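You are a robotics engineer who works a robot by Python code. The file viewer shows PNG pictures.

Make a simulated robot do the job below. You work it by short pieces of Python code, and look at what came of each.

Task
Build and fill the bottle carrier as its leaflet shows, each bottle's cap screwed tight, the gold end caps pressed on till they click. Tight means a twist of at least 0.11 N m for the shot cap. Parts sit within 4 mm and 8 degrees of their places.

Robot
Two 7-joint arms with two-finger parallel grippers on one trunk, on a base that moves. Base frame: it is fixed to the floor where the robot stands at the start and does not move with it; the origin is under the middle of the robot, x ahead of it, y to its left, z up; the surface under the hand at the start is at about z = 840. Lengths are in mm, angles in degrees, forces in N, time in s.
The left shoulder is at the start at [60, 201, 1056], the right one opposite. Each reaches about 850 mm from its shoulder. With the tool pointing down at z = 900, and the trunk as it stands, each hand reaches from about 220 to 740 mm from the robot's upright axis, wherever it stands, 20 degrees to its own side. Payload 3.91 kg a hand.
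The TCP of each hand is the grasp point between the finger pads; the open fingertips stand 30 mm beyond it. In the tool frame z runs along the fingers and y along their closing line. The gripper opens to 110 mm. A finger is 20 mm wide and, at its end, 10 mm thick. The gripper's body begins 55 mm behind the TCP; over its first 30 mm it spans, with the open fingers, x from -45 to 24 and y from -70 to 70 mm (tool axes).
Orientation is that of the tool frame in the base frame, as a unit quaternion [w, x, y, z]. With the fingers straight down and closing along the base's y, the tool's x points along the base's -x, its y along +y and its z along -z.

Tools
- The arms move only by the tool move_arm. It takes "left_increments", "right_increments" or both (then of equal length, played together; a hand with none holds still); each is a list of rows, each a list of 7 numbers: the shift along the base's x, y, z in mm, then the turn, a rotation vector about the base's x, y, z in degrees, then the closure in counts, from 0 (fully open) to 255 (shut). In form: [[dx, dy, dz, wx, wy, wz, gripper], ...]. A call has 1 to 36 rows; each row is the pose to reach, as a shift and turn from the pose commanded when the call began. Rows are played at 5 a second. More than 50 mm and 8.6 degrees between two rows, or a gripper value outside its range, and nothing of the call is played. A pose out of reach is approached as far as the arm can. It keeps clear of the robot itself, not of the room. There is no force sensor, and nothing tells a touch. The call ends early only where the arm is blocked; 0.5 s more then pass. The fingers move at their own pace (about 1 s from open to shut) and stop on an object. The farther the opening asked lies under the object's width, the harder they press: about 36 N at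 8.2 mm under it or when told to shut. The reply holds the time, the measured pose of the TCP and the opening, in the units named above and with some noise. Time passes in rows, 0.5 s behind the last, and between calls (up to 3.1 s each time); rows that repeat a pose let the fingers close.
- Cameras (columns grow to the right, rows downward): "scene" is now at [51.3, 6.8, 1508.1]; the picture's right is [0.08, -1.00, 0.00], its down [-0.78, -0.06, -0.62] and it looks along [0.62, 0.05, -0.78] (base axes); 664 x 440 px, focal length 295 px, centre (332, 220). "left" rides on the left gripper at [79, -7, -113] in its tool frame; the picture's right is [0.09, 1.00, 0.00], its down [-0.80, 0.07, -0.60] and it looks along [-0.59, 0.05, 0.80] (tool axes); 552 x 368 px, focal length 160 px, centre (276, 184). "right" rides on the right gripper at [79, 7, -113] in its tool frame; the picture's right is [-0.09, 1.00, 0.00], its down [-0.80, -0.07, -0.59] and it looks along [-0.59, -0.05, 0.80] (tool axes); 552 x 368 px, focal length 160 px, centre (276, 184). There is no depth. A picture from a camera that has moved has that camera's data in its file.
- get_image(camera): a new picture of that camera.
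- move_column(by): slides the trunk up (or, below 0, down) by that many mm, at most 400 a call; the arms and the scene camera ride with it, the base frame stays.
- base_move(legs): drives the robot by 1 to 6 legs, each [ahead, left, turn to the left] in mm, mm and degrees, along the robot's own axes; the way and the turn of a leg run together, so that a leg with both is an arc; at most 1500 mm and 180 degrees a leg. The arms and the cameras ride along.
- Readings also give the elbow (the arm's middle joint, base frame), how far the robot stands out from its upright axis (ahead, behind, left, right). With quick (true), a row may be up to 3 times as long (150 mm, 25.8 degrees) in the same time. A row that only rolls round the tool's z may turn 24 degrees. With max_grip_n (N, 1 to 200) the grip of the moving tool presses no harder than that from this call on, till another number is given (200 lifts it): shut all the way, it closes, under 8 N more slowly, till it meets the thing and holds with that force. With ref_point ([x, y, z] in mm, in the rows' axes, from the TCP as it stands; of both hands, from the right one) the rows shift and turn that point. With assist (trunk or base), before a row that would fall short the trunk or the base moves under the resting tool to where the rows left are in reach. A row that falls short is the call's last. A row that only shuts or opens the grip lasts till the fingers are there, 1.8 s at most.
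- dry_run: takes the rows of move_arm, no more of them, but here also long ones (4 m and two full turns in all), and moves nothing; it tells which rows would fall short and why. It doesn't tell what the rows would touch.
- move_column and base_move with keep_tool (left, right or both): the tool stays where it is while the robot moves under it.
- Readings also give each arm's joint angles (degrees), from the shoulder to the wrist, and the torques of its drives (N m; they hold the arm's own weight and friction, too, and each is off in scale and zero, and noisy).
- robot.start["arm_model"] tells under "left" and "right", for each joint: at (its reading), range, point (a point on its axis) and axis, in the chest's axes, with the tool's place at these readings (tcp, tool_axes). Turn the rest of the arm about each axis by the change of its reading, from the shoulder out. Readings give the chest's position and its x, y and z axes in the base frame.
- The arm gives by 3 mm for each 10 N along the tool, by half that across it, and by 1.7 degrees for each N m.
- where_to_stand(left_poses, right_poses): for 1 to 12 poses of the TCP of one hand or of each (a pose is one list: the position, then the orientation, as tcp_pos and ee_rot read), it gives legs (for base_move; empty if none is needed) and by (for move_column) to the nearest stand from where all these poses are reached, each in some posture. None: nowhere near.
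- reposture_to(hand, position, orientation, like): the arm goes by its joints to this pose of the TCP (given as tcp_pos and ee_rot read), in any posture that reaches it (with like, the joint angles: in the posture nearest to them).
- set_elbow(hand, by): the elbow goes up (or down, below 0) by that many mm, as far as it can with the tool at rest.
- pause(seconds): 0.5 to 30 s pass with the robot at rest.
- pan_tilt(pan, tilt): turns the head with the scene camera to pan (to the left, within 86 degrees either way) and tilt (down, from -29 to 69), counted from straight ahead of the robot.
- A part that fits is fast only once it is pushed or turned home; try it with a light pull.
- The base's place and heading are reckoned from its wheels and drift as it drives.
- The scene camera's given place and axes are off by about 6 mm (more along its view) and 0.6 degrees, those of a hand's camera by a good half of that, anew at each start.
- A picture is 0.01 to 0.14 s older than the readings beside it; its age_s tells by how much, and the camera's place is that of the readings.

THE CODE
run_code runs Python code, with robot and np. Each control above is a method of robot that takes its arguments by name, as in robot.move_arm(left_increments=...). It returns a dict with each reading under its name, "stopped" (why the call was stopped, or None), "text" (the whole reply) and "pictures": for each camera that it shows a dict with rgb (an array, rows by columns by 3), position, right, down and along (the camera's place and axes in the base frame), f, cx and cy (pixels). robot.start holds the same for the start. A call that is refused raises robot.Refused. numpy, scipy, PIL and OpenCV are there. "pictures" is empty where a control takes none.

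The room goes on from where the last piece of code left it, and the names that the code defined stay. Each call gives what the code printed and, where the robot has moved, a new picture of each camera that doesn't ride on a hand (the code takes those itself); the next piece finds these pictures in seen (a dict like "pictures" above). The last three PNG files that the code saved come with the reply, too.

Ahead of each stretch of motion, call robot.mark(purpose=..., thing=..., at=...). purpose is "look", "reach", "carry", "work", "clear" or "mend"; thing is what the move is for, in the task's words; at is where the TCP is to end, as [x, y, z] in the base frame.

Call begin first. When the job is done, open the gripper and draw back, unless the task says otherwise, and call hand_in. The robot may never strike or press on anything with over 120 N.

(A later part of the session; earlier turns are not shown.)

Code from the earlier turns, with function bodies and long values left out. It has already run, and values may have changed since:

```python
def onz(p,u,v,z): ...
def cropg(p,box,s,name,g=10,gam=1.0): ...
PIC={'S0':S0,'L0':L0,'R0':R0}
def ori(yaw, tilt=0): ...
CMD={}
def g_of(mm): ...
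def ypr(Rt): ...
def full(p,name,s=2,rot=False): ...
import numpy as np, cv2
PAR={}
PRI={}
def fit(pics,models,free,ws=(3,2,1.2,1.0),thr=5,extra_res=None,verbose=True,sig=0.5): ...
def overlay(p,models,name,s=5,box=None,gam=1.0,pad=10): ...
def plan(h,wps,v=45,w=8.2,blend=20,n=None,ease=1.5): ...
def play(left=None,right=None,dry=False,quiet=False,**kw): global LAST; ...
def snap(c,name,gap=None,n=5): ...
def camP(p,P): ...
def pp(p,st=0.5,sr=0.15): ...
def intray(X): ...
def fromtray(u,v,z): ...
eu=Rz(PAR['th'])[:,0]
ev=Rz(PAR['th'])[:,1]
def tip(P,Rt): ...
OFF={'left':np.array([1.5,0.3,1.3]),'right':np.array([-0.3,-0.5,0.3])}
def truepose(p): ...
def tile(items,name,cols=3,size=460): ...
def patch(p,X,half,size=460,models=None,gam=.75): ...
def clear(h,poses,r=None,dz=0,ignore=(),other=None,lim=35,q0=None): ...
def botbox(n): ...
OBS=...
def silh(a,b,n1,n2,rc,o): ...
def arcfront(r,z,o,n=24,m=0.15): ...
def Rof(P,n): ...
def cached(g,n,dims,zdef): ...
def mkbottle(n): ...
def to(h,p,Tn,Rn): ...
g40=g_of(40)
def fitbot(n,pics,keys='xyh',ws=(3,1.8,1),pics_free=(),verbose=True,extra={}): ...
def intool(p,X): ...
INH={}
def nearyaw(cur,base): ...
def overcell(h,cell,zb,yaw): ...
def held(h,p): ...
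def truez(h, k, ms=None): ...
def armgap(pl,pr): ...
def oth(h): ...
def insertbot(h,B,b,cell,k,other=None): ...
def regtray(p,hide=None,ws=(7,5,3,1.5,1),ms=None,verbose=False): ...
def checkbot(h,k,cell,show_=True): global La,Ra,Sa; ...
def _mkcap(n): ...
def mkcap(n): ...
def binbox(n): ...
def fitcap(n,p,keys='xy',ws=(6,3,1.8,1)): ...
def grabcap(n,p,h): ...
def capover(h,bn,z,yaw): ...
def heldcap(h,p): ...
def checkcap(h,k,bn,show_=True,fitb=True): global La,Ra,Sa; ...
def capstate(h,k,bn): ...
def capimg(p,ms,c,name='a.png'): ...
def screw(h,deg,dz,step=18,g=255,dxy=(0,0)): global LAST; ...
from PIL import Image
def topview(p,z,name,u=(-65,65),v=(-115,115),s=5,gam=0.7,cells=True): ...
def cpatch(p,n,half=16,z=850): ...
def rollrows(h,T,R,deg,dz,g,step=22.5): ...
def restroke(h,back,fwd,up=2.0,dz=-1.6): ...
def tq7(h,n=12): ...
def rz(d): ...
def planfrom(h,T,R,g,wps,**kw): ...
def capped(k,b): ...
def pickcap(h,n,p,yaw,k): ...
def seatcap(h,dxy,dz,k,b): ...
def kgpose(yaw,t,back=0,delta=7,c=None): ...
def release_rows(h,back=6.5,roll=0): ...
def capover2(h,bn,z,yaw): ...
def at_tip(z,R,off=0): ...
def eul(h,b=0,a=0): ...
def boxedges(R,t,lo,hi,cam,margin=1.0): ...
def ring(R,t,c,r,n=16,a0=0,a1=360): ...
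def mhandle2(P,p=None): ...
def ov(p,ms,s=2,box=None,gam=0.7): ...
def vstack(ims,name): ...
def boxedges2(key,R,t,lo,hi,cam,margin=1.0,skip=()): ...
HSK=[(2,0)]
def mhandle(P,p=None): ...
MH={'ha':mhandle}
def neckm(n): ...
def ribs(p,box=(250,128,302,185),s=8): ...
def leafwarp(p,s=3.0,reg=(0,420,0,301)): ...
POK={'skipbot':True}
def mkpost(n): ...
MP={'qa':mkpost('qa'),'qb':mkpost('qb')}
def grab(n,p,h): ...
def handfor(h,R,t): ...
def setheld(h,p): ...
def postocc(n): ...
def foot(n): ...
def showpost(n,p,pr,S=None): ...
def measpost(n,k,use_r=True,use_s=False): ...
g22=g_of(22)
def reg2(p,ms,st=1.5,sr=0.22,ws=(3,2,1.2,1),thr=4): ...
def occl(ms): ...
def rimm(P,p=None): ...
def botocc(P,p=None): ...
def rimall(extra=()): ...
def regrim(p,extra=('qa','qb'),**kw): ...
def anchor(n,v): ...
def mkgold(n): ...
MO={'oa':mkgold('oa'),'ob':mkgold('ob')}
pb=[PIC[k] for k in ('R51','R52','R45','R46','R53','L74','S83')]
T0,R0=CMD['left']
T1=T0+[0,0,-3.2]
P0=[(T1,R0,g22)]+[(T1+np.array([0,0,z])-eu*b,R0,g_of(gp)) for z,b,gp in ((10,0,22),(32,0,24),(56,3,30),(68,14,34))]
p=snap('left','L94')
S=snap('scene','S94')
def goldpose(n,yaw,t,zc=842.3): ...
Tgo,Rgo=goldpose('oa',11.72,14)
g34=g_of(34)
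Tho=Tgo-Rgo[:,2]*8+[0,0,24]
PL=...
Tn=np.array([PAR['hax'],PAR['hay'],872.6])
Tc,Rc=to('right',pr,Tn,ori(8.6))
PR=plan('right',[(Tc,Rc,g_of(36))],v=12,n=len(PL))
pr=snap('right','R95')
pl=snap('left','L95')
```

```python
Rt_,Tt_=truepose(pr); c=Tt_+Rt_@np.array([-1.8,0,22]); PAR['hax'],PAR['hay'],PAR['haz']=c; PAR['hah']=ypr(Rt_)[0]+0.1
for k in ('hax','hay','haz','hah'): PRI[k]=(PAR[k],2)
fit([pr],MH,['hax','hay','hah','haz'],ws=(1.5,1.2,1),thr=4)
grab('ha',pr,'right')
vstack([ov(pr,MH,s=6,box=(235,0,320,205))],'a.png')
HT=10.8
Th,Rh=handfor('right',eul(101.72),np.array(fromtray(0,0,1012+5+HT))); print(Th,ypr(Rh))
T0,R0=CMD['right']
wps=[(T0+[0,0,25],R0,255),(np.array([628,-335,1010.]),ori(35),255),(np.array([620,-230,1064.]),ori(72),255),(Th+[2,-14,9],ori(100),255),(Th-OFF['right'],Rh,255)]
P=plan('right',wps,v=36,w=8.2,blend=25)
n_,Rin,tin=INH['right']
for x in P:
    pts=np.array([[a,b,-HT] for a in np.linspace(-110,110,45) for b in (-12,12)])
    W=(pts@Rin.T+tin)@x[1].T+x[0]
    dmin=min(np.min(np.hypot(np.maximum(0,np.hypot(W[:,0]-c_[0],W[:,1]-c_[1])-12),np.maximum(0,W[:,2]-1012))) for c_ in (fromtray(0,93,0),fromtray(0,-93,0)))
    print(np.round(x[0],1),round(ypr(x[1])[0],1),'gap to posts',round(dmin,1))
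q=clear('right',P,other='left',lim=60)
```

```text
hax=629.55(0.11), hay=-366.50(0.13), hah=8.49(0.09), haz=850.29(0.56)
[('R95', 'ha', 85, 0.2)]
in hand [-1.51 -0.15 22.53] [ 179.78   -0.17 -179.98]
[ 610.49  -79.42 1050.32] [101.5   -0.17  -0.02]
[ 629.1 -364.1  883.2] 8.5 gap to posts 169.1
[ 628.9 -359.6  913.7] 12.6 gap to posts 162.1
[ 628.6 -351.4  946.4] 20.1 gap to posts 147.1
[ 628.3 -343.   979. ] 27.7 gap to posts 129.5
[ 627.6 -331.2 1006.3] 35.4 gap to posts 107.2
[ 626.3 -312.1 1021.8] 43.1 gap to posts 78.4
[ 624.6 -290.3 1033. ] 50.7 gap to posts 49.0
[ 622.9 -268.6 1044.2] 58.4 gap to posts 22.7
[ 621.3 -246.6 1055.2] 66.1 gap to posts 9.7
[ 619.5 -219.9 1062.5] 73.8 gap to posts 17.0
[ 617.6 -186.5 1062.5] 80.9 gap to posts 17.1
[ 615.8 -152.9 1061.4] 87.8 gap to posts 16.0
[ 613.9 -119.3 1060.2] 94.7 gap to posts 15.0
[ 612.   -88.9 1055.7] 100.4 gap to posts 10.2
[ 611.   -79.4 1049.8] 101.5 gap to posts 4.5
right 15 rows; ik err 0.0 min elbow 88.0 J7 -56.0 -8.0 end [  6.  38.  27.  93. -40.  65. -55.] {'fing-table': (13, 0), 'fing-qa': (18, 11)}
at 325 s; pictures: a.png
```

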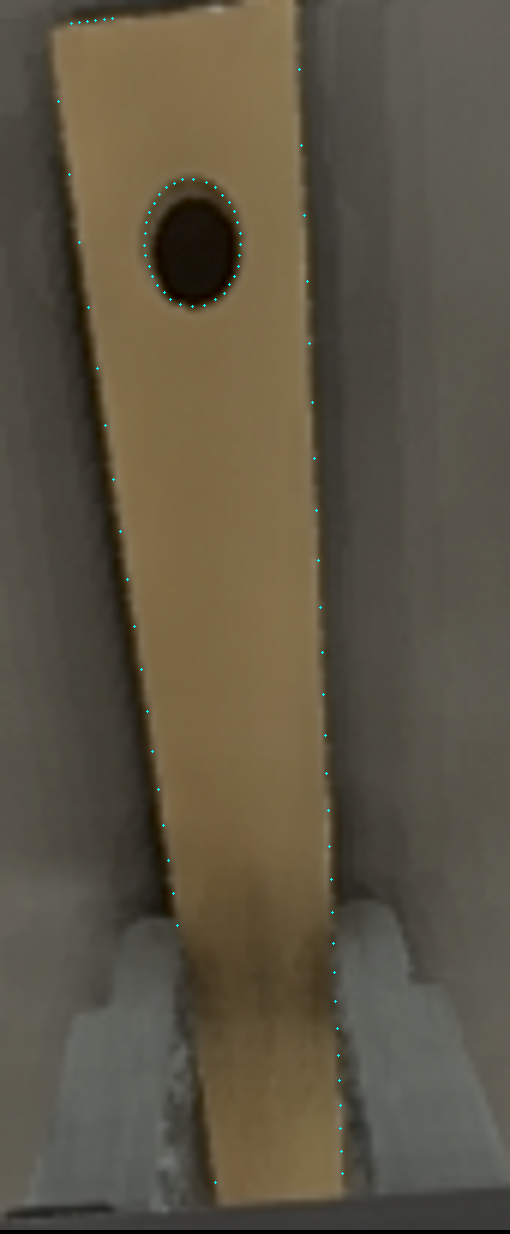

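```python
Th=Th+[0,0,1]
wps=[(T0+[0,0,25],R0,255),(np.array([628,-338,1030.]),ori(36),255),(np.array([620,-245,1070.]),ori(70),255),(Th+[2,-14,10],ori(100),255),(Th-OFF['right'],Rh,255)]
P=plan('right',wps,v=36,w=8.2,blend=25)
Tgo,Rgo=goldpose('oa',11.72,14)
Tc,Rc=to('left',pl,Tgo,Rgo); print(Tc,ypr(Rc))
PL=plan('left',[(Tc,Rc,g_of(31))],v=10)
PL=PL+[(Tc,Rc,g_of(31))]; PL=PL+[(Tc,Rc,255)]*(len(P)-len(PL))
robot.mark(purpose='carry',thing='handle bar onto the two pins; left hand grips a gold end cap',at=[float(x) for x in Th])
r=play(left=PL,right=P)
pr=snap('right','R96'); pl=snap('left','L96'); S=snap('scene','S96')
full(pr,'a.png',2); full(pl,'b.png',2)
```

```text
[483.99  16.29 872.88] [ 12.   -14.06  -0.02]
t 327.9 stopped None
left read [485.9  18.1 874. ] cam [484.71  17.19 874.2 ] ypr [ 11.6  -14.22  -0.32] gap 20.5 q [-57.  66. -26. 113. -10.   8.  56.] elbow [ 330.   26. 1367.]
   dev [0.72 0.89 1.32] read-dev [1.91 1.81 1.12] rot [-0.25 -0.21 -0.47] tq [ -2.94 -10.69  -1.08  -2.8    0.04  -0.34   0.04]
right read [ 612.4  -76.5 1050.6] cam [ 610.69  -77.77 1051.14] ypr [101.32  -0.24  -0.1 ] gap 22.9 q [  6.  38.  27.  93. -40.  65. -55.] elbow [ 417. -282. 1388.]
   dev [-0.31  1.65  0.32] read-dev [ 1.41  2.92 -0.22] rot [ 0.08 -0.06 -0.18] tq [ -4.53 -20.47   2.69  -5.58   0.02   0.11   0.1 ]
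base [108.9, -14.7, 8.1] chest [107.4, -12.2, 1146.3]
at 328 s; pictures: scene, a.png, b.png
```

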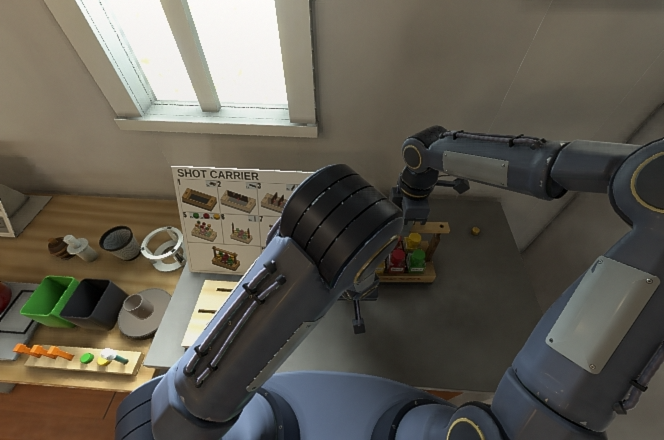

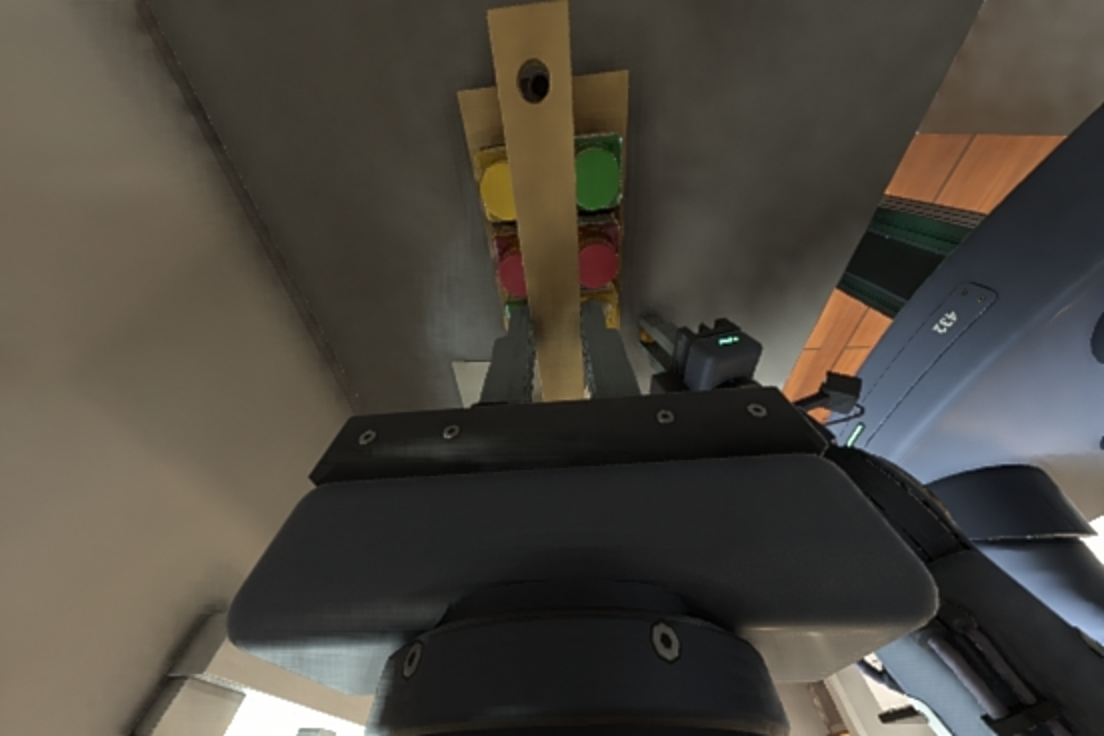

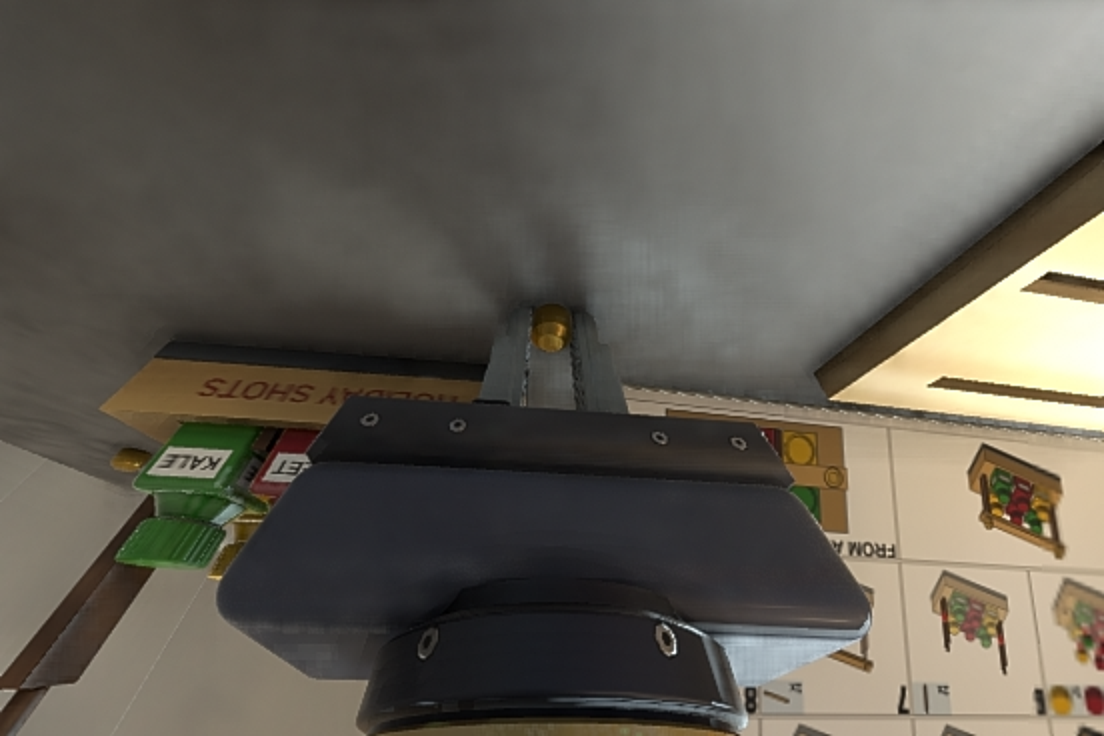

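```python
def haocc(P,p=None):
    R=eul(P['hah'],P['hab'],P['haa']); t=np.array([P['hax'],P['hay'],P['haz']])
    return np.zeros((0,2,3)),[(R,t,(-P['haL']/2-1.5,-P['haW']/2-1.5,-11.5),(P['haL']/2+1.5,P['haW']/2+1.5,0.5))]
def rimh(P,p=None):
    s,o=rimall(('qa','qb'))(P,p); return s,o+haocc(P)[1]
def pintops(P,p=None):
    s=[]
    for n in ('qa','qb'):
        R=eul(P[n+'h'],P[n+'b'],P[n+'a']); t=np.array([P[n+'x'],P[n+'y'],P[n+'z']])
        s+=ring(R,t,(0,0,P.get('pinL',21.5)),2.8,10)
    return np.array(s),[]
def holes():
    R=eul(PAR['hah'],PAR['hab'],PAR['haa']); t=np.array([PAR['hax'],PAR['hay'],PAR['haz']])
    return [np.round(intray(t+R@np.array([s*PAR['has'],0,-HT])),2) for s in (-1,1)]
setheld('right',pr); reg2(pr,{'rim':rimh},st=1.5,sr=0.2,ws=(4,3,2,1.2,1)); setheld('right',pr)
print(holes(),PAR['hah'],PAR['hab'],PAR['haa'])
a=overlay(pr,{'rim':rimh,'ha':mhandle},None,s=6,box=(220,0,325,170),gam=0.7)
b=overlay(pr,{'pt':pintops},None,s=25,box=(254,22,282,58),gam=0.5)
Image.fromarray(np.hstack([a,np.pad(b,((0,a.shape[0]-b.shape[0]),(4,0),(0,0)))])).save('a.png')
cropg(S,(395,212,455,250),18,'b.png',g=10,gam=0.6)
```

```text
R96_0=0.59(0.58), R96_1=-1.31(0.54), R96_2=-1.11(0.57), R96_3=-0.03(0.18), R96_4=-0.03(0.18), R96_5=-0.02(0.09)
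[('R96', 'rim', 105, 0.14)]
[array([   0.57,  -92.48, 1016.65]), array([   1.23,   92.86, 1016.77])] 101.52070531632833 -0.036255742108479094 -0.10321956365786834
at 328 s; pictures: a.png, b.png
```

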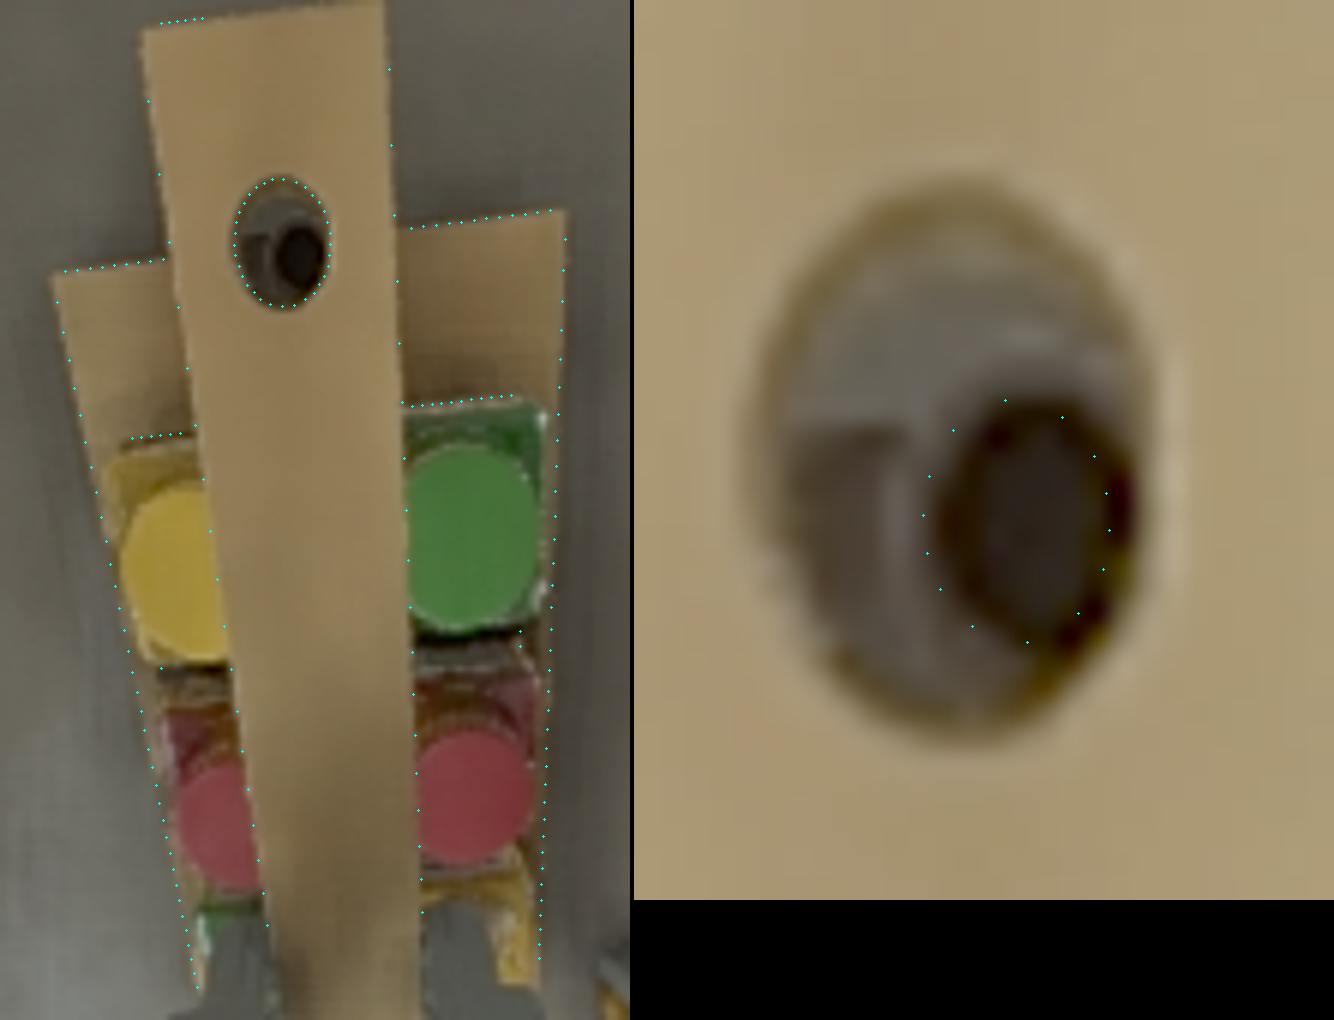

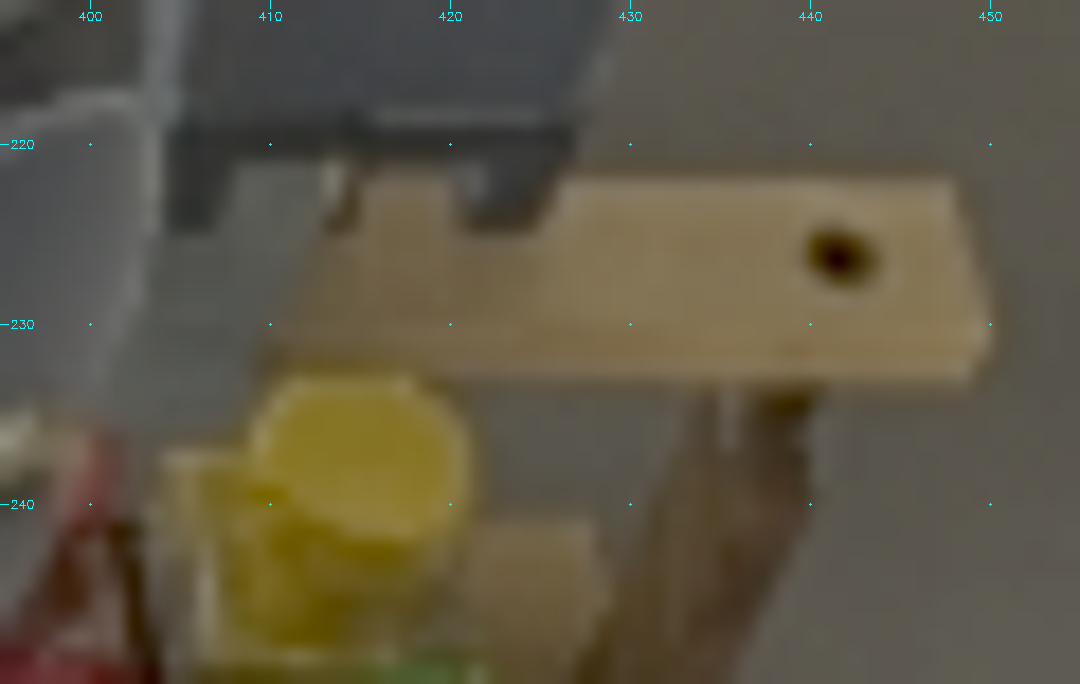

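```python
T0,R0=CMD['right']
d=-1.4*eu+0.1*ev
robot.mark(purpose='carry',thing='handle bar onto the two pins',at=[float(x) for x in T0+d+[0,0,-26]])
r=play(right=[(T0+d+[0,0,-1.5],R0,255),(T0+d+[0,0,-5],R0,255),(T0+d+[0,0,-9.5],R0,255),(T0+d+[0,0,-14],R0,255)])
pr=snap('right','R97')
setheld('right',pr); reg2(pr,{'rim':rimh},st=1.5,sr=0.2,ws=(4,3,2,1.2,1)); setheld('right',pr)
print(holes(),PAR['hah'],PAR['hab'],PAR['haa'])
a=overlay(pr,{'rim':rimh,'ha':mhandle},None,s=6,box=(220,0,325,170),gam=0.7)
b=overlay(pr,{'pt':pintops},None,s=25,box=(254,22,282,58),gam=0.5)
Image.fromarray(np.hstack([a,np.pad(b,((0,a.shape[0]-b.shape[0]),(4,0),(0,0)))])).save('a.png')
```

```text
t 329.1 stopped None
right read [ 609.   -78.3 1036.3] cam [ 608.51  -78.57 1038.64] ypr [101.12  -0.38  -0.09] gap 22.9 q [  6.  39.  26.  94. -40.  63. -54.] elbow [ 421. -283. 1387.]
   dev [-1.09  1.04  1.82] read-dev [-0.6   1.3  -0.52] rot [ 0.22 -0.03 -0.38] tq [ -4.42 -19.75   2.78  -5.46  -0.07   0.12   0.02]
base [108.9, -14.7, 8.1] chest [107.4, -12.2, 1146.3]
R97_0=-0.01(0.55), R97_1=-2.06(0.50), R97_2=-1.78(0.61), R97_3=-0.06(0.18), R97_4=0.01(0.19), R97_5=0.00(0.09)
[('R97', 'rim', 89, 0.15)]
[array([  -2.78,  -93.35, 1003.29]), array([  -1.54,   91.98, 1003.8 ])] 101.34080127872569 -0.1548614370723719 -0.05224189063944599
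at 329 s; pictures: scene, a.png
```

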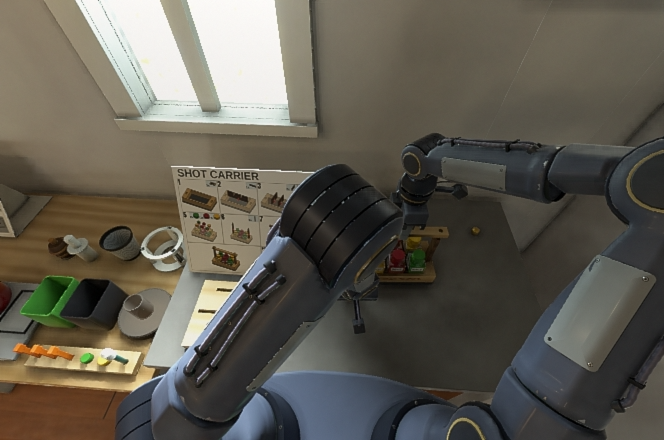

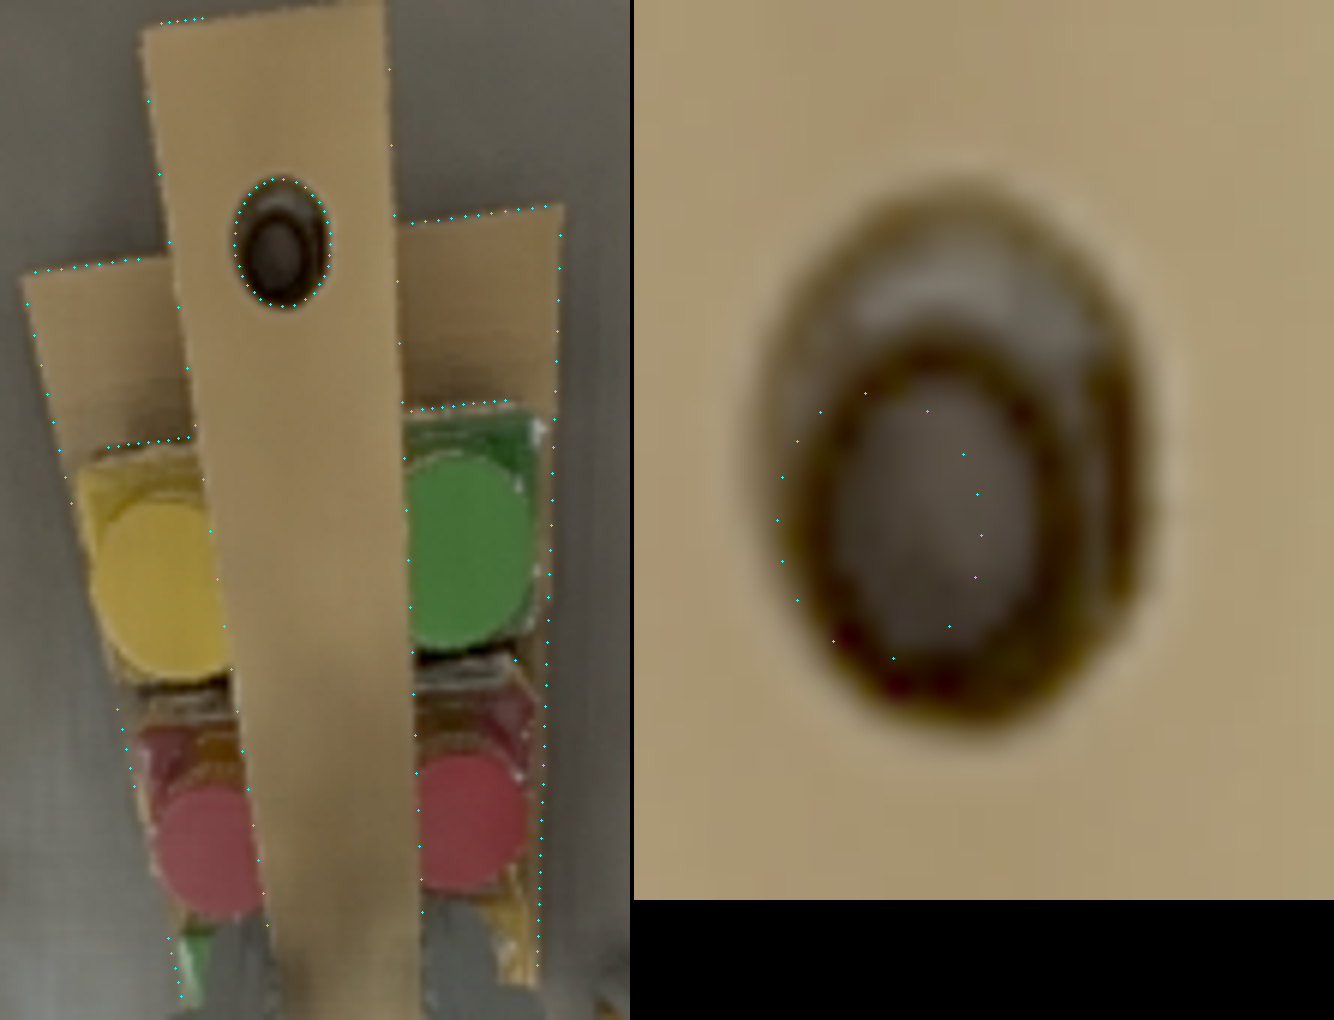

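```python
T0,R0=CMD['right']
d=1.9*eu+0.6*ev
R1=rz(0.2)@R0
r=play(right=[(T0+d*0.6+[0,0,-3],R1,255),(T0+d+[0,0,-7.5],R1,255),(T0+d+[0,0,-11.5],R1,255),(T0+d+[0,0,-14],R1,255),(T0+d+[0,0,-15.5],R1,255)])
pr=snap('right','R98'); S=snap('scene','S98')
setheld('right',pr); reg2(pr,{'rim':rimh},st=1.5,sr=0.2,ws=(4,3,2,1.2,1)); setheld('right',pr)
print(holes(),PAR['hah'],PAR['hab'],PAR['haa'])
a=overlay(pr,{'rim':rimh,'ha':mhandle},None,s=6,box=(220,0,325,170),gam=0.7)
b=overlay(pr,{'pt':pintops},None,s=25,box=(254,22,282,58),gam=0.5)
Image.fromarray(np.hstack([a,np.pad(b,((0,a.shape[0]-b.shape[0]),(4,0),(0,0)))])).save('a.png')
cropg(S,(395,212,455,250),18,'b.png',g=10,gam=0.6)
pl=snap('left','L98'); cropg(pl,(0,240,130,368),8,'c.png',g=20,gam=0.6)
```

```text
t 330.5 stopped None
right read [ 611.7  -77.1 1024.3] cam [ 610.12  -77.48 1024.14] ypr [101.61  -0.17   0.  ] gap 22.9 q [  6.  41.  26.  94. -42.  61. -54.] elbow [ 425. -280. 1379.]
   dev [-1.22  1.15  2.82] read-dev [0.36 1.53 2.98] rot [ 0.    0.02 -0.09] tq [ -3.66 -15.55   1.74  -4.2   -0.06  -0.05  -0.05]
base [108.9, -14.7, 8.1] chest [107.0, -12.2, 1146.5]
R98_0=0.50(0.52), R98_1=-2.04(0.46), R98_2=-0.60(0.59), R98_3=-0.02(0.18), R98_4=-0.02(0.19), R98_5=0.02(0.09)
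[('R98', 'rim', 87, 0.16)]
[array([  0.3 , -92.8 , 990.25]), array([ -0.11,  92.53, 990.18])] 101.85300563581166 0.022515808980604027 0.005839519039975704
at 331 s; pictures: scene, a.png, b.png, c.png
```

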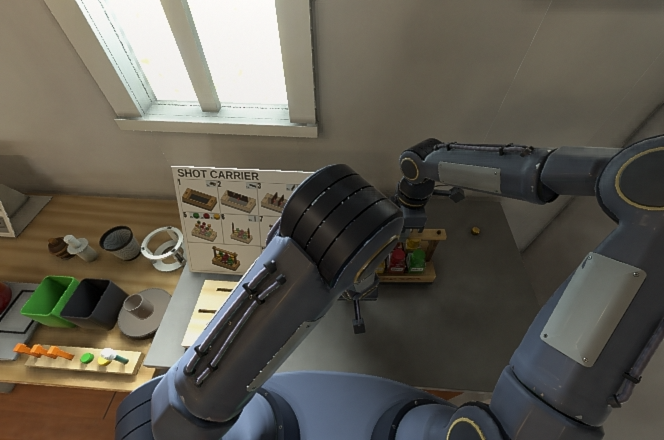

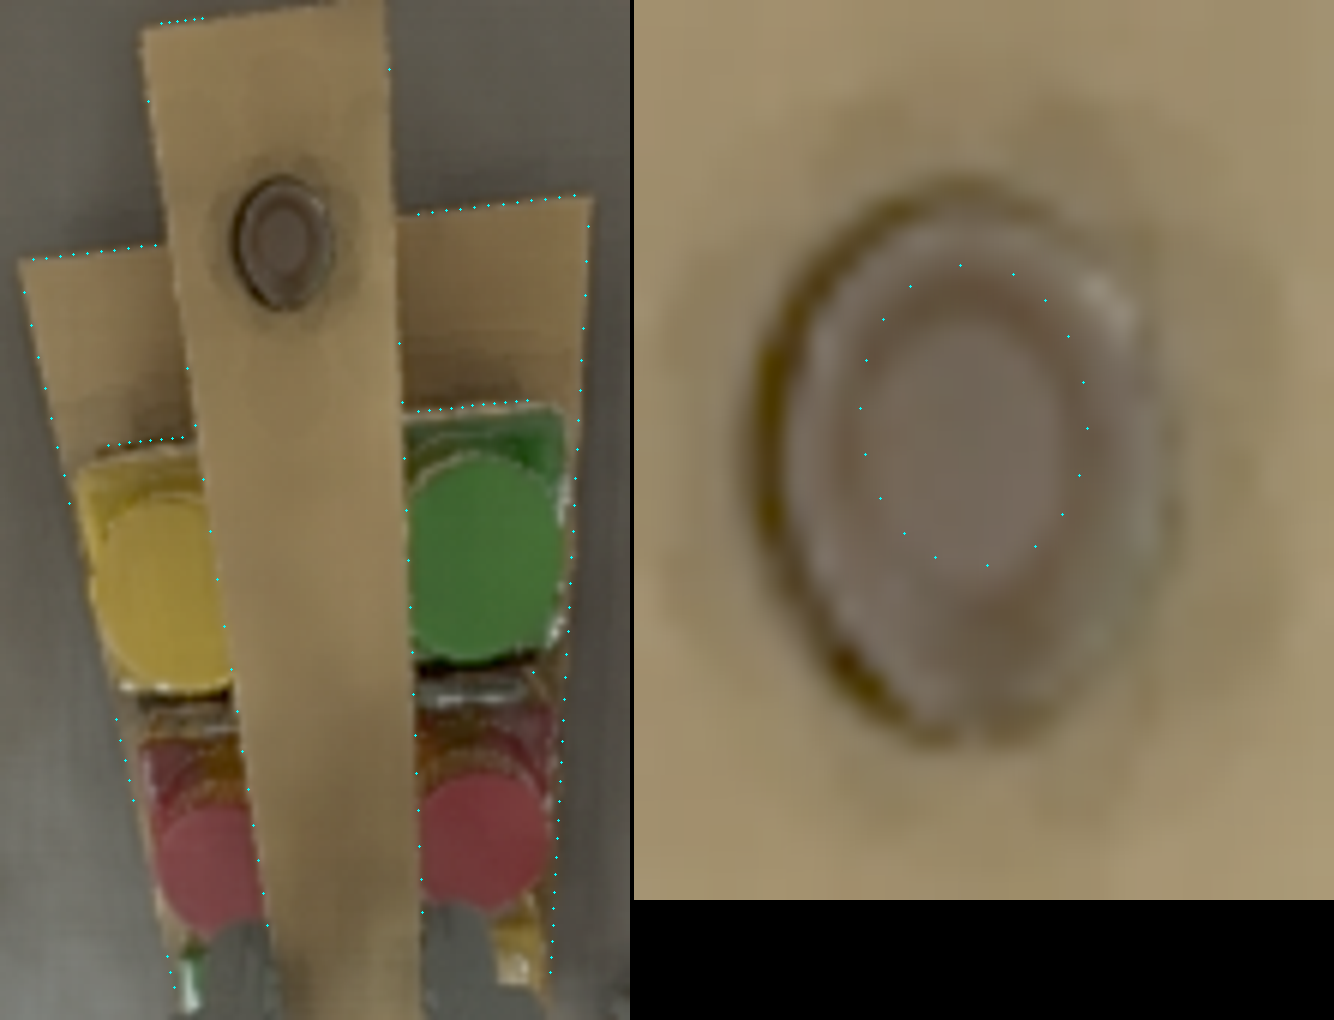

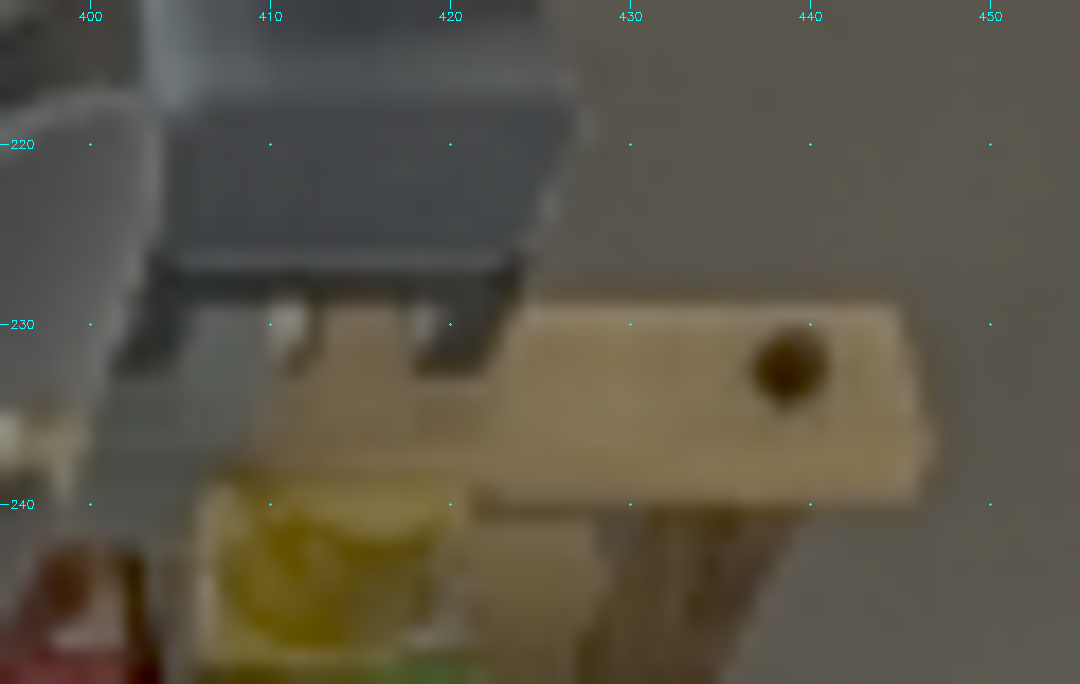

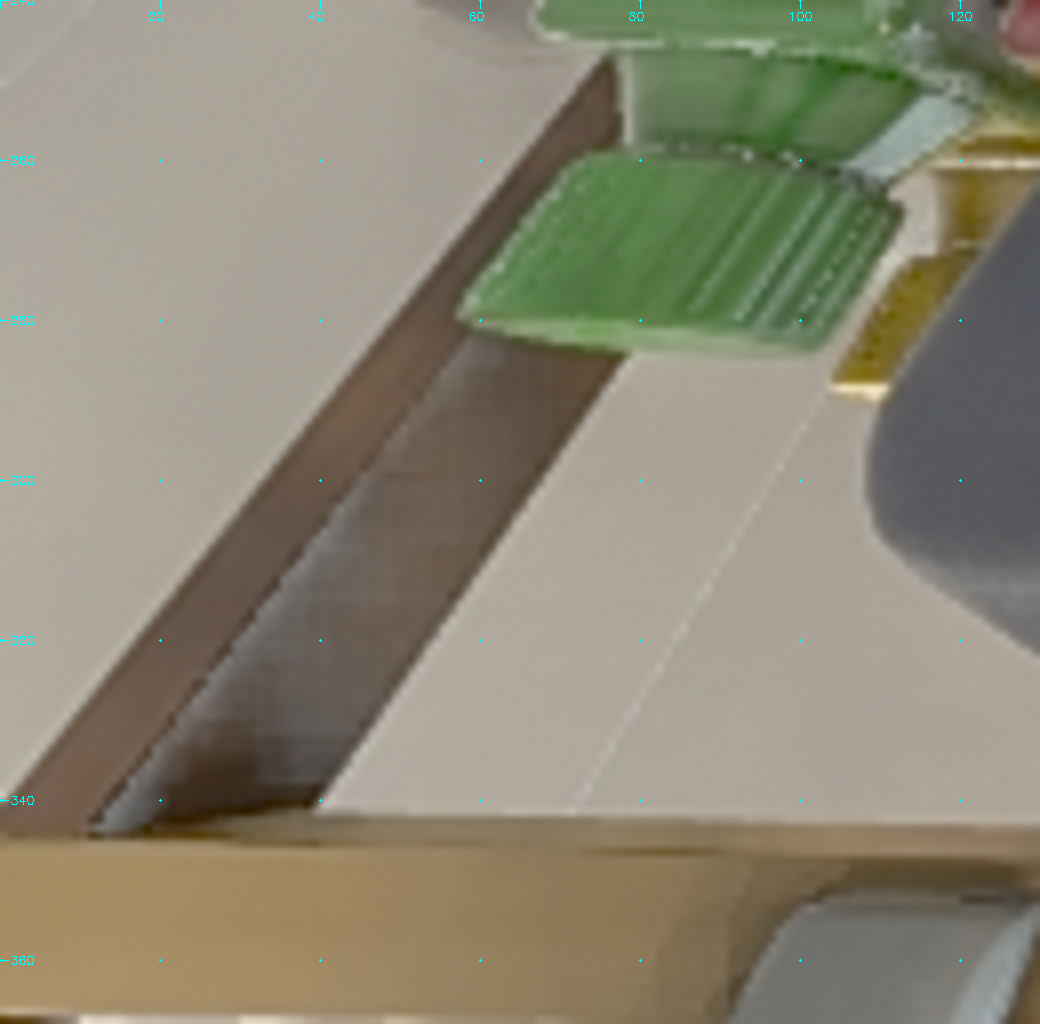

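```python
INH.pop('right',None)
OBS['ha']=(eul(101.72),np.array(fromtray(0,0,0.)),(-110,-12.2,990),(110,12.2,1002))
PAR['oah']=0.
for k in pp(pl): PAR[k]=0
for k in 'xy': PRI['oa'+k]=(PAR['oa'+k],4)
PRI['oaz']=(840.5,1.0)
fit([pl],{'oa':MO['oa']},['oax','oay','oaz'],ws=(3,2,1.2,1),thr=3)
grab('oa',pl,'left')
tile([patch(pl,np.array([PAR['oax'],PAR['oay'],848]),22,gam=0.7,models={'oa':MO['oa']},size=660),patch(pl,np.array([PAR['oax'],PAR['oay'],848]),22,gam=0.7,size=660)],'a.png',cols=2,size=660)
T0,R0=CMD['right']; T1=T0+[0,0,2.2]
PR0=[(T1,R0,255),(T1,R0,g40),(T1+[0,0,10],R0,g40),(T1+[0,0,26],R0,g40)]
Tgo,Rgo=goldpose('ob',11.72,14); Tho=Tgo-Rgo[:,2]*8+[0,0,24]
PR=planfrom('right',PR0[-1][0],R0,g40,[(T1+[14,-12,40],ori(96),g40),(np.array([735,-255,1030.]),ori(45,8),g34),(Tho+[-4,6,40],ori(16,13),g34),(Tho-OFF['right'],Rgo,g34)],v=40,w=8.2,blend=25)
TL,RL=CMD['left']
Thl,Rhl=handfor('left',eul(0),np.array(fromtray(0,93,1012+6.))); print(Thl,ypr(Rhl))
PL=plan('left',[(TL+[0,0,25],RL,255),(np.array([510,14,1020.]),RL,255),(Thl+np.array([-25,-4,9]),Rhl,255),(Thl-OFF['left'],Rhl,255)],v=34,blend=25,n=len(PR))
print(len(PR),len(PL))
clear('right',PR0+PR+[(Tgo,Rgo,g34)],lim=45); clear('left',PL,lim=45)
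for a,b in zip(PL,PR): print(np.round(a[0]),np.round(b[0]),round(float(np.linalg.norm(a[0]-b[0]))))
```

```text
oax=489.88(0.72), oay=17.73(0.26), oaz=840.99(0.76)
[('L98', 'oa', 52, 0.27)]
in hand [ 3.01 -0.36 33.63] [-168.11  -14.    177.4 ]
[ 586.08   12.68 1051.34] [ 11.61 -14.23  -0.32]
13 13
right 18 rows; ik err 0.0 min elbow 62.0 J7 -55.0 -12.0 end [ 26.  60.   6.  62. -27.  40. -12.] {'fing-table': (2, 17), 'fing-qa': (7, 7), 'fing-ha': (0, 0)}
left 13 rows; ik err 0.0 min elbow 91.0 J7 43.0 56.0 end [-53.  48. -25.  91. -10.  44.  43.] {'body-by2': (37, 0), 'body-by2n': (33, 0), 'fing-table': (8, 0), 'fing-by2': (44, 4), 'fing-qb': (6, 12), 'fing-ha': (17, 12)}
[484.  16. 880.] [ 618.  -84. 1056.] 243
[485.  16. 898.] [ 635. -105. 1060.] 252
[488.  16. 918.] [ 652. -131. 1055.] 259
[493.  16. 938.] [ 670. -157. 1050.] 271
[497.  15. 958.] [ 687. -183. 1045.] 288
[501.  15. 978.] [ 704. -209. 1039.] 309
[505.  14. 998.] [ 722. -235. 1034.] 332
[ 513.   14. 1017.] [ 737. -258. 1022.] 352
[ 526.   12. 1033.] [ 748. -276. 1001.] 365
[ 542.   11. 1045.] [ 758. -293.  977.] 379
[ 561.   10. 1054.] [ 769. -310.  952.] 395
[ 578.   11. 1053.] [ 776. -321.  918.] 409
[ 585.   12. 1050.] [ 777. -322.  905.] 412
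at 331 s; pictures: a.png
```

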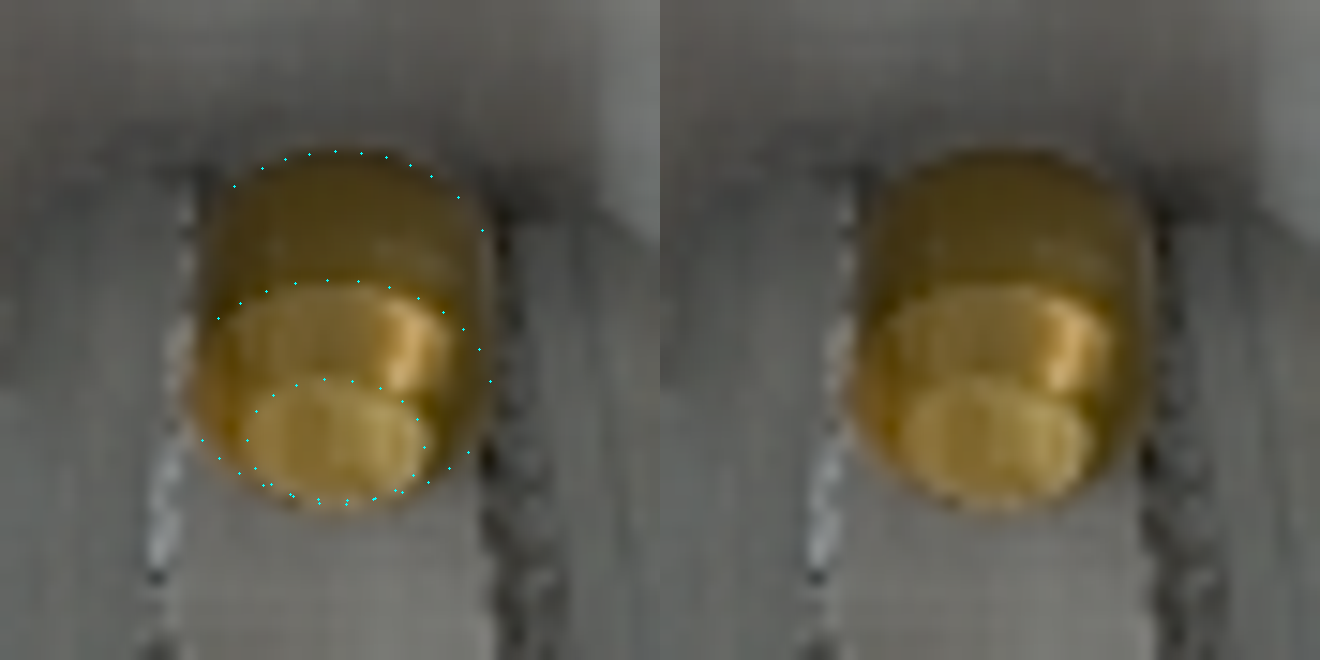

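```python
PR=planfrom('right',PR0[-1][0],R0,g40,[(T1+[16,-10,44],ori(96),g40),(np.array([735,-245,1040.]),ori(47,8),g34),(Tho+[-4,6,40],ori(16,13),g34),(Tho-OFF['right'],Rgo,g34)],v=40,w=8.2,blend=25)
PL=plan('left',[(TL+[0,0,25],RL,255),(np.array([510,14,1025.]),RL,255),(Thl+np.array([-25,-4,9]),Rhl,255),(Thl-OFF['left'],Rhl,255)],v=34,blend=25,n=len(PR))
robot.mark(purpose='clear',thing='handle bar',at=[float(x) for x in PR0[-1][0]])
r=play(right=PR0,quiet=True)
robot.mark(purpose='carry',thing='gold end cap to the left pin; right hand to the other end cap',at=[float(x) for x in Thl])
r=play(left=PL,right=PR)
pl=snap('left','L99'); pr=snap('right','R99'); S=snap('scene','S99')
full(pl,'a.png',2); full(pr,'b.png',2)
```

```text
t 335.5 stopped None
left read [ 585.8   13.3 1050.7] cam [ 584.74   13.11 1050.64] ypr [ 11.63 -14.59  -0.7 ] gap 20.5 q [-53.  47. -25.  92. -10.  43.  43.] elbow [ 301.  113. 1431.]
   dev [0.16 0.93 0.31] read-dev [1.22 1.12 0.36] rot [-0.29 -0.43 -0.07] tq [ -3.36 -10.04  -0.49  -7.4   -0.04  -0.27   0.07]
right read [ 776.6 -321.   906.3] cam [ 777.06 -320.49  906.11] ypr [ 11.98 -14.16   0.14] gap 34.6 q [ 25.  56.   7.  65. -26.  42. -12.] elbow [ 465. -343. 1283.]
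   dev [-0.05  1.96  1.02] read-dev [-0.51  1.45  1.21] rot [ 0.16 -0.13  0.29] tq [ -5.78 -27.32   1.66  -6.35  -0.01   0.    -0.02]
base [108.9, -14.7, 8.1] chest [107.8, -12.6, 1145.8]
at 336 s; pictures: scene, a.png, b.png
```

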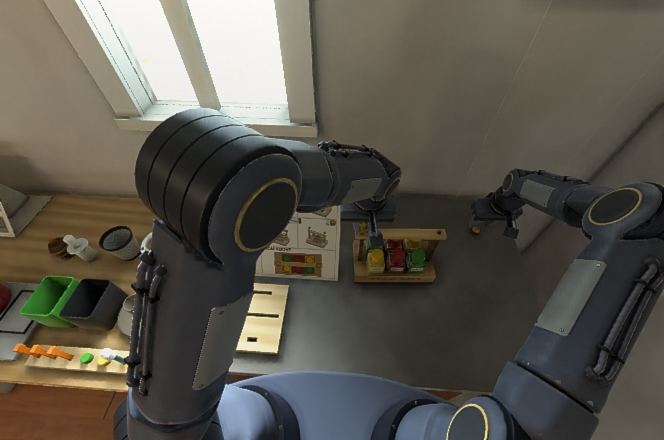

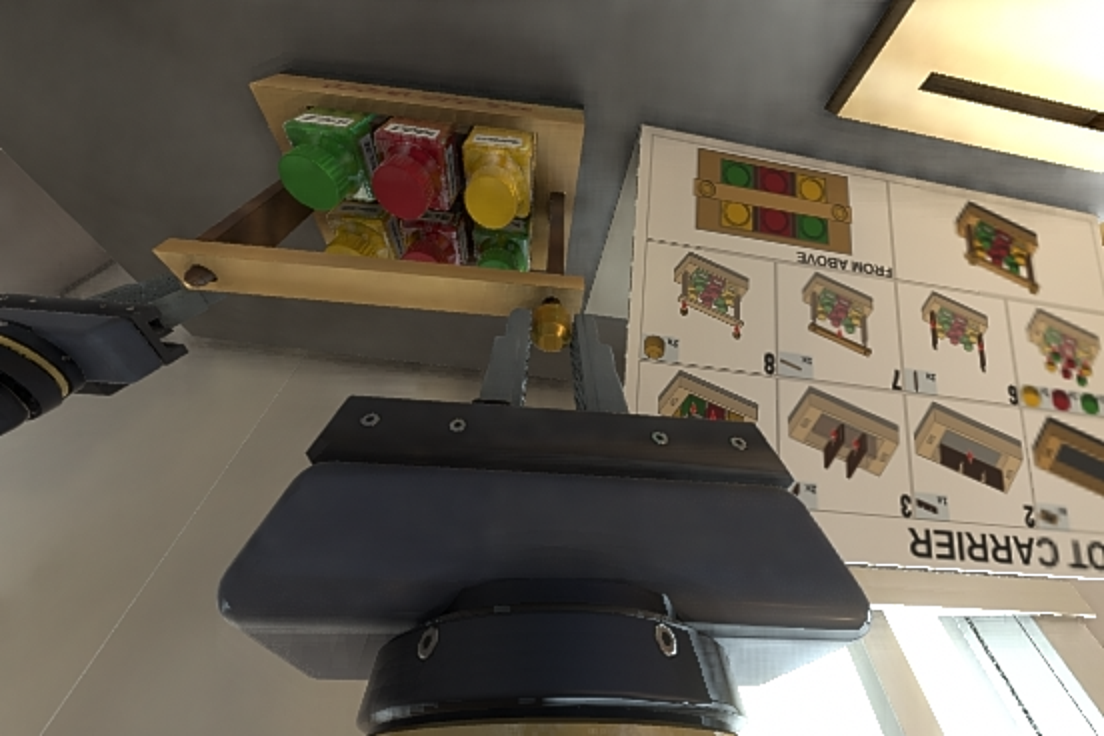

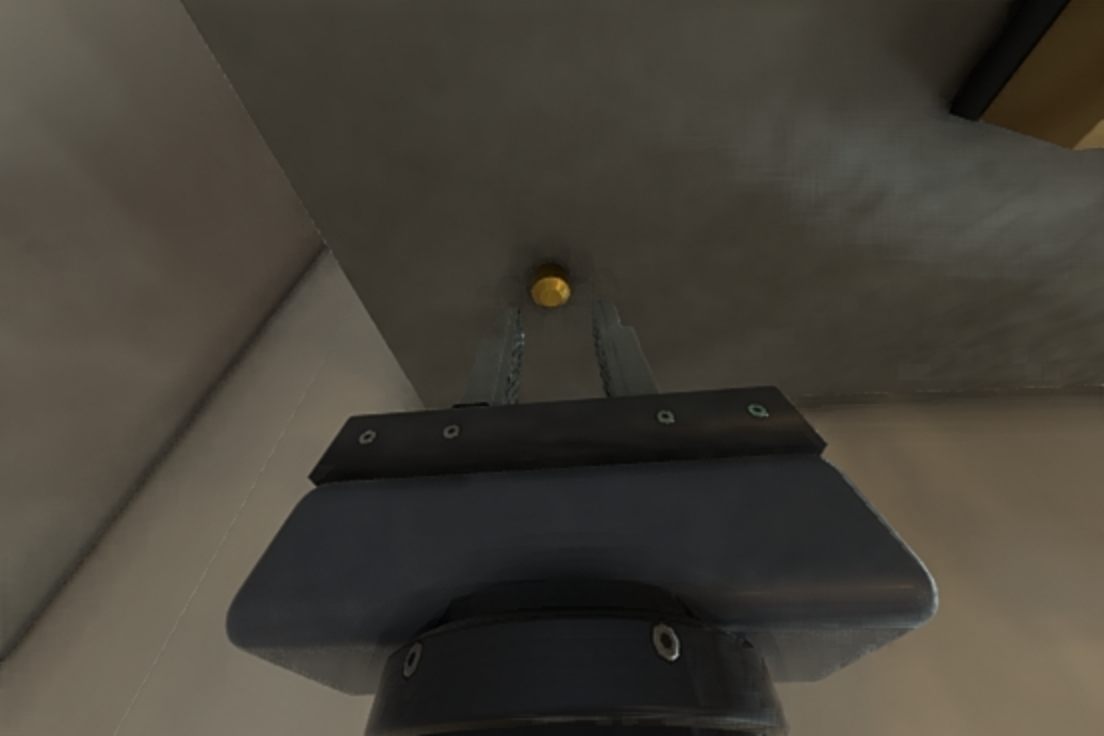

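```python
c=np.array(fromtray(0,0,1001.5)); PAR['hax'],PAR['hay'],PAR['haz']=c; PAR['hah']=101.72; PAR['hab']=PAR['haa']=0; PAR['haT']=11.2
for k,sd in (('hax',2),('hay',2),('haz',2),('hah',0.7),('haT',2)): PRI[k]=(PAR[k],sd)
def goldocc(n):
    def f(P,p=None):
        t=np.array([P[n+'x'],P[n+'y'],P[n+'z']]); return np.zeros((0,2,3)),[(eul(11.72),t,(-11,-11,-0.5),(11,11,17.5))]
    return f
HSK[:]=[]
def mhandle_nh(P,p=None):
    s,_=mhandle(P,p); s=s[:-24]
    return s,goldocc('oa')(P)[1]+goldocc('ob')(P)[1]
mhandle_nh.perpic=True
setheld('left',pl)
reg2(pl,{'rim':rimh},st=1.5,sr=0.2,ws=(4,3,2,1.2,1)); setheld('left',pl)
reg2(S,{'rim':rimh},st=1.0,sr=0.05,ws=(2,1.2,1))
fit([pl,S],{'ha':mhandle_nh},['hax','hay','haz','hah','haT'],ws=(3,2,1.2,1),thr=3)
HT=PAR['haT']; print(holes(),PAR['haz'])
print('cap bottom',intray(np.array([PAR['oax'],PAR['oay'],PAR['oaz']])),PAR['oaa'],PAR['oab'])
def pinm(P,p=None):
    R=eul(P['hah'],P['hab'],P['haa']); t=np.array([P['hax'],P['hay'],P['haz']]); s=[]
    for sg in (-1,1):
        s+=ring(R,t,(sg*P['has'],0,0),P['har'],12)+ring(R,t,(sg*P['has'],0,P['pinp']),2.8,8)
    return np.array(s),[]
PAR['pinp']=10
a=overlay(pl,{'rim':rimh,'ha':mhandle_nh},None,s=5,box=(65,25,320,190),gam=0.7)
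Image.fromarray(a).save('a.png')
b=overlay(pl,{'pt':pinm,'ha':mhandle_nh,'oa':MO['oa']},None,s=14,box=(252,130,300,180),gam=0.6)
c_=overlay(pl,{'pt':pinm,'ha':mhandle_nh},None,s=14,box=(72,110,120,160),gam=0.6)
Image.fromarray(np.hstack([c_,b])).save('b.png')
```

```text
L99_0=-0.65(0.49), L99_1=-0.01(0.48), L99_2=-1.13(0.54), L99_3=0.01(0.15), L99_4=-0.02(0.18), L99_5=0.20(0.08)
[('L99', 'rim', 187, 0.22)]
S99_0=0.24(0.69), S99_1=-0.29(0.64), S99_2=-0.47(0.88), S99_3=-0.00(0.04), S99_4=0.00(0.04), S99_5=-0.00(0.05)
[('S99', 'rim', 111, 0.11)]
hax=610.79(0.17), hay=-77.67(0.15), haz=1001.84(0.16), hah=101.91(0.06), haT=11.63(0.21)
[('L99', 'ha', 145, 0.18), ('S99', 'ha', 63, 0.3)]
[array([  0.79, -92.6 , 990.2 ]), array([  0.18,  92.74, 990.2 ])] 1001.8376657578511
cap bottom [  -1.65   93.62 1016.22] -0.28325434510556435 -0.44813874022803624
at 336 s; pictures: a.png, b.png
```

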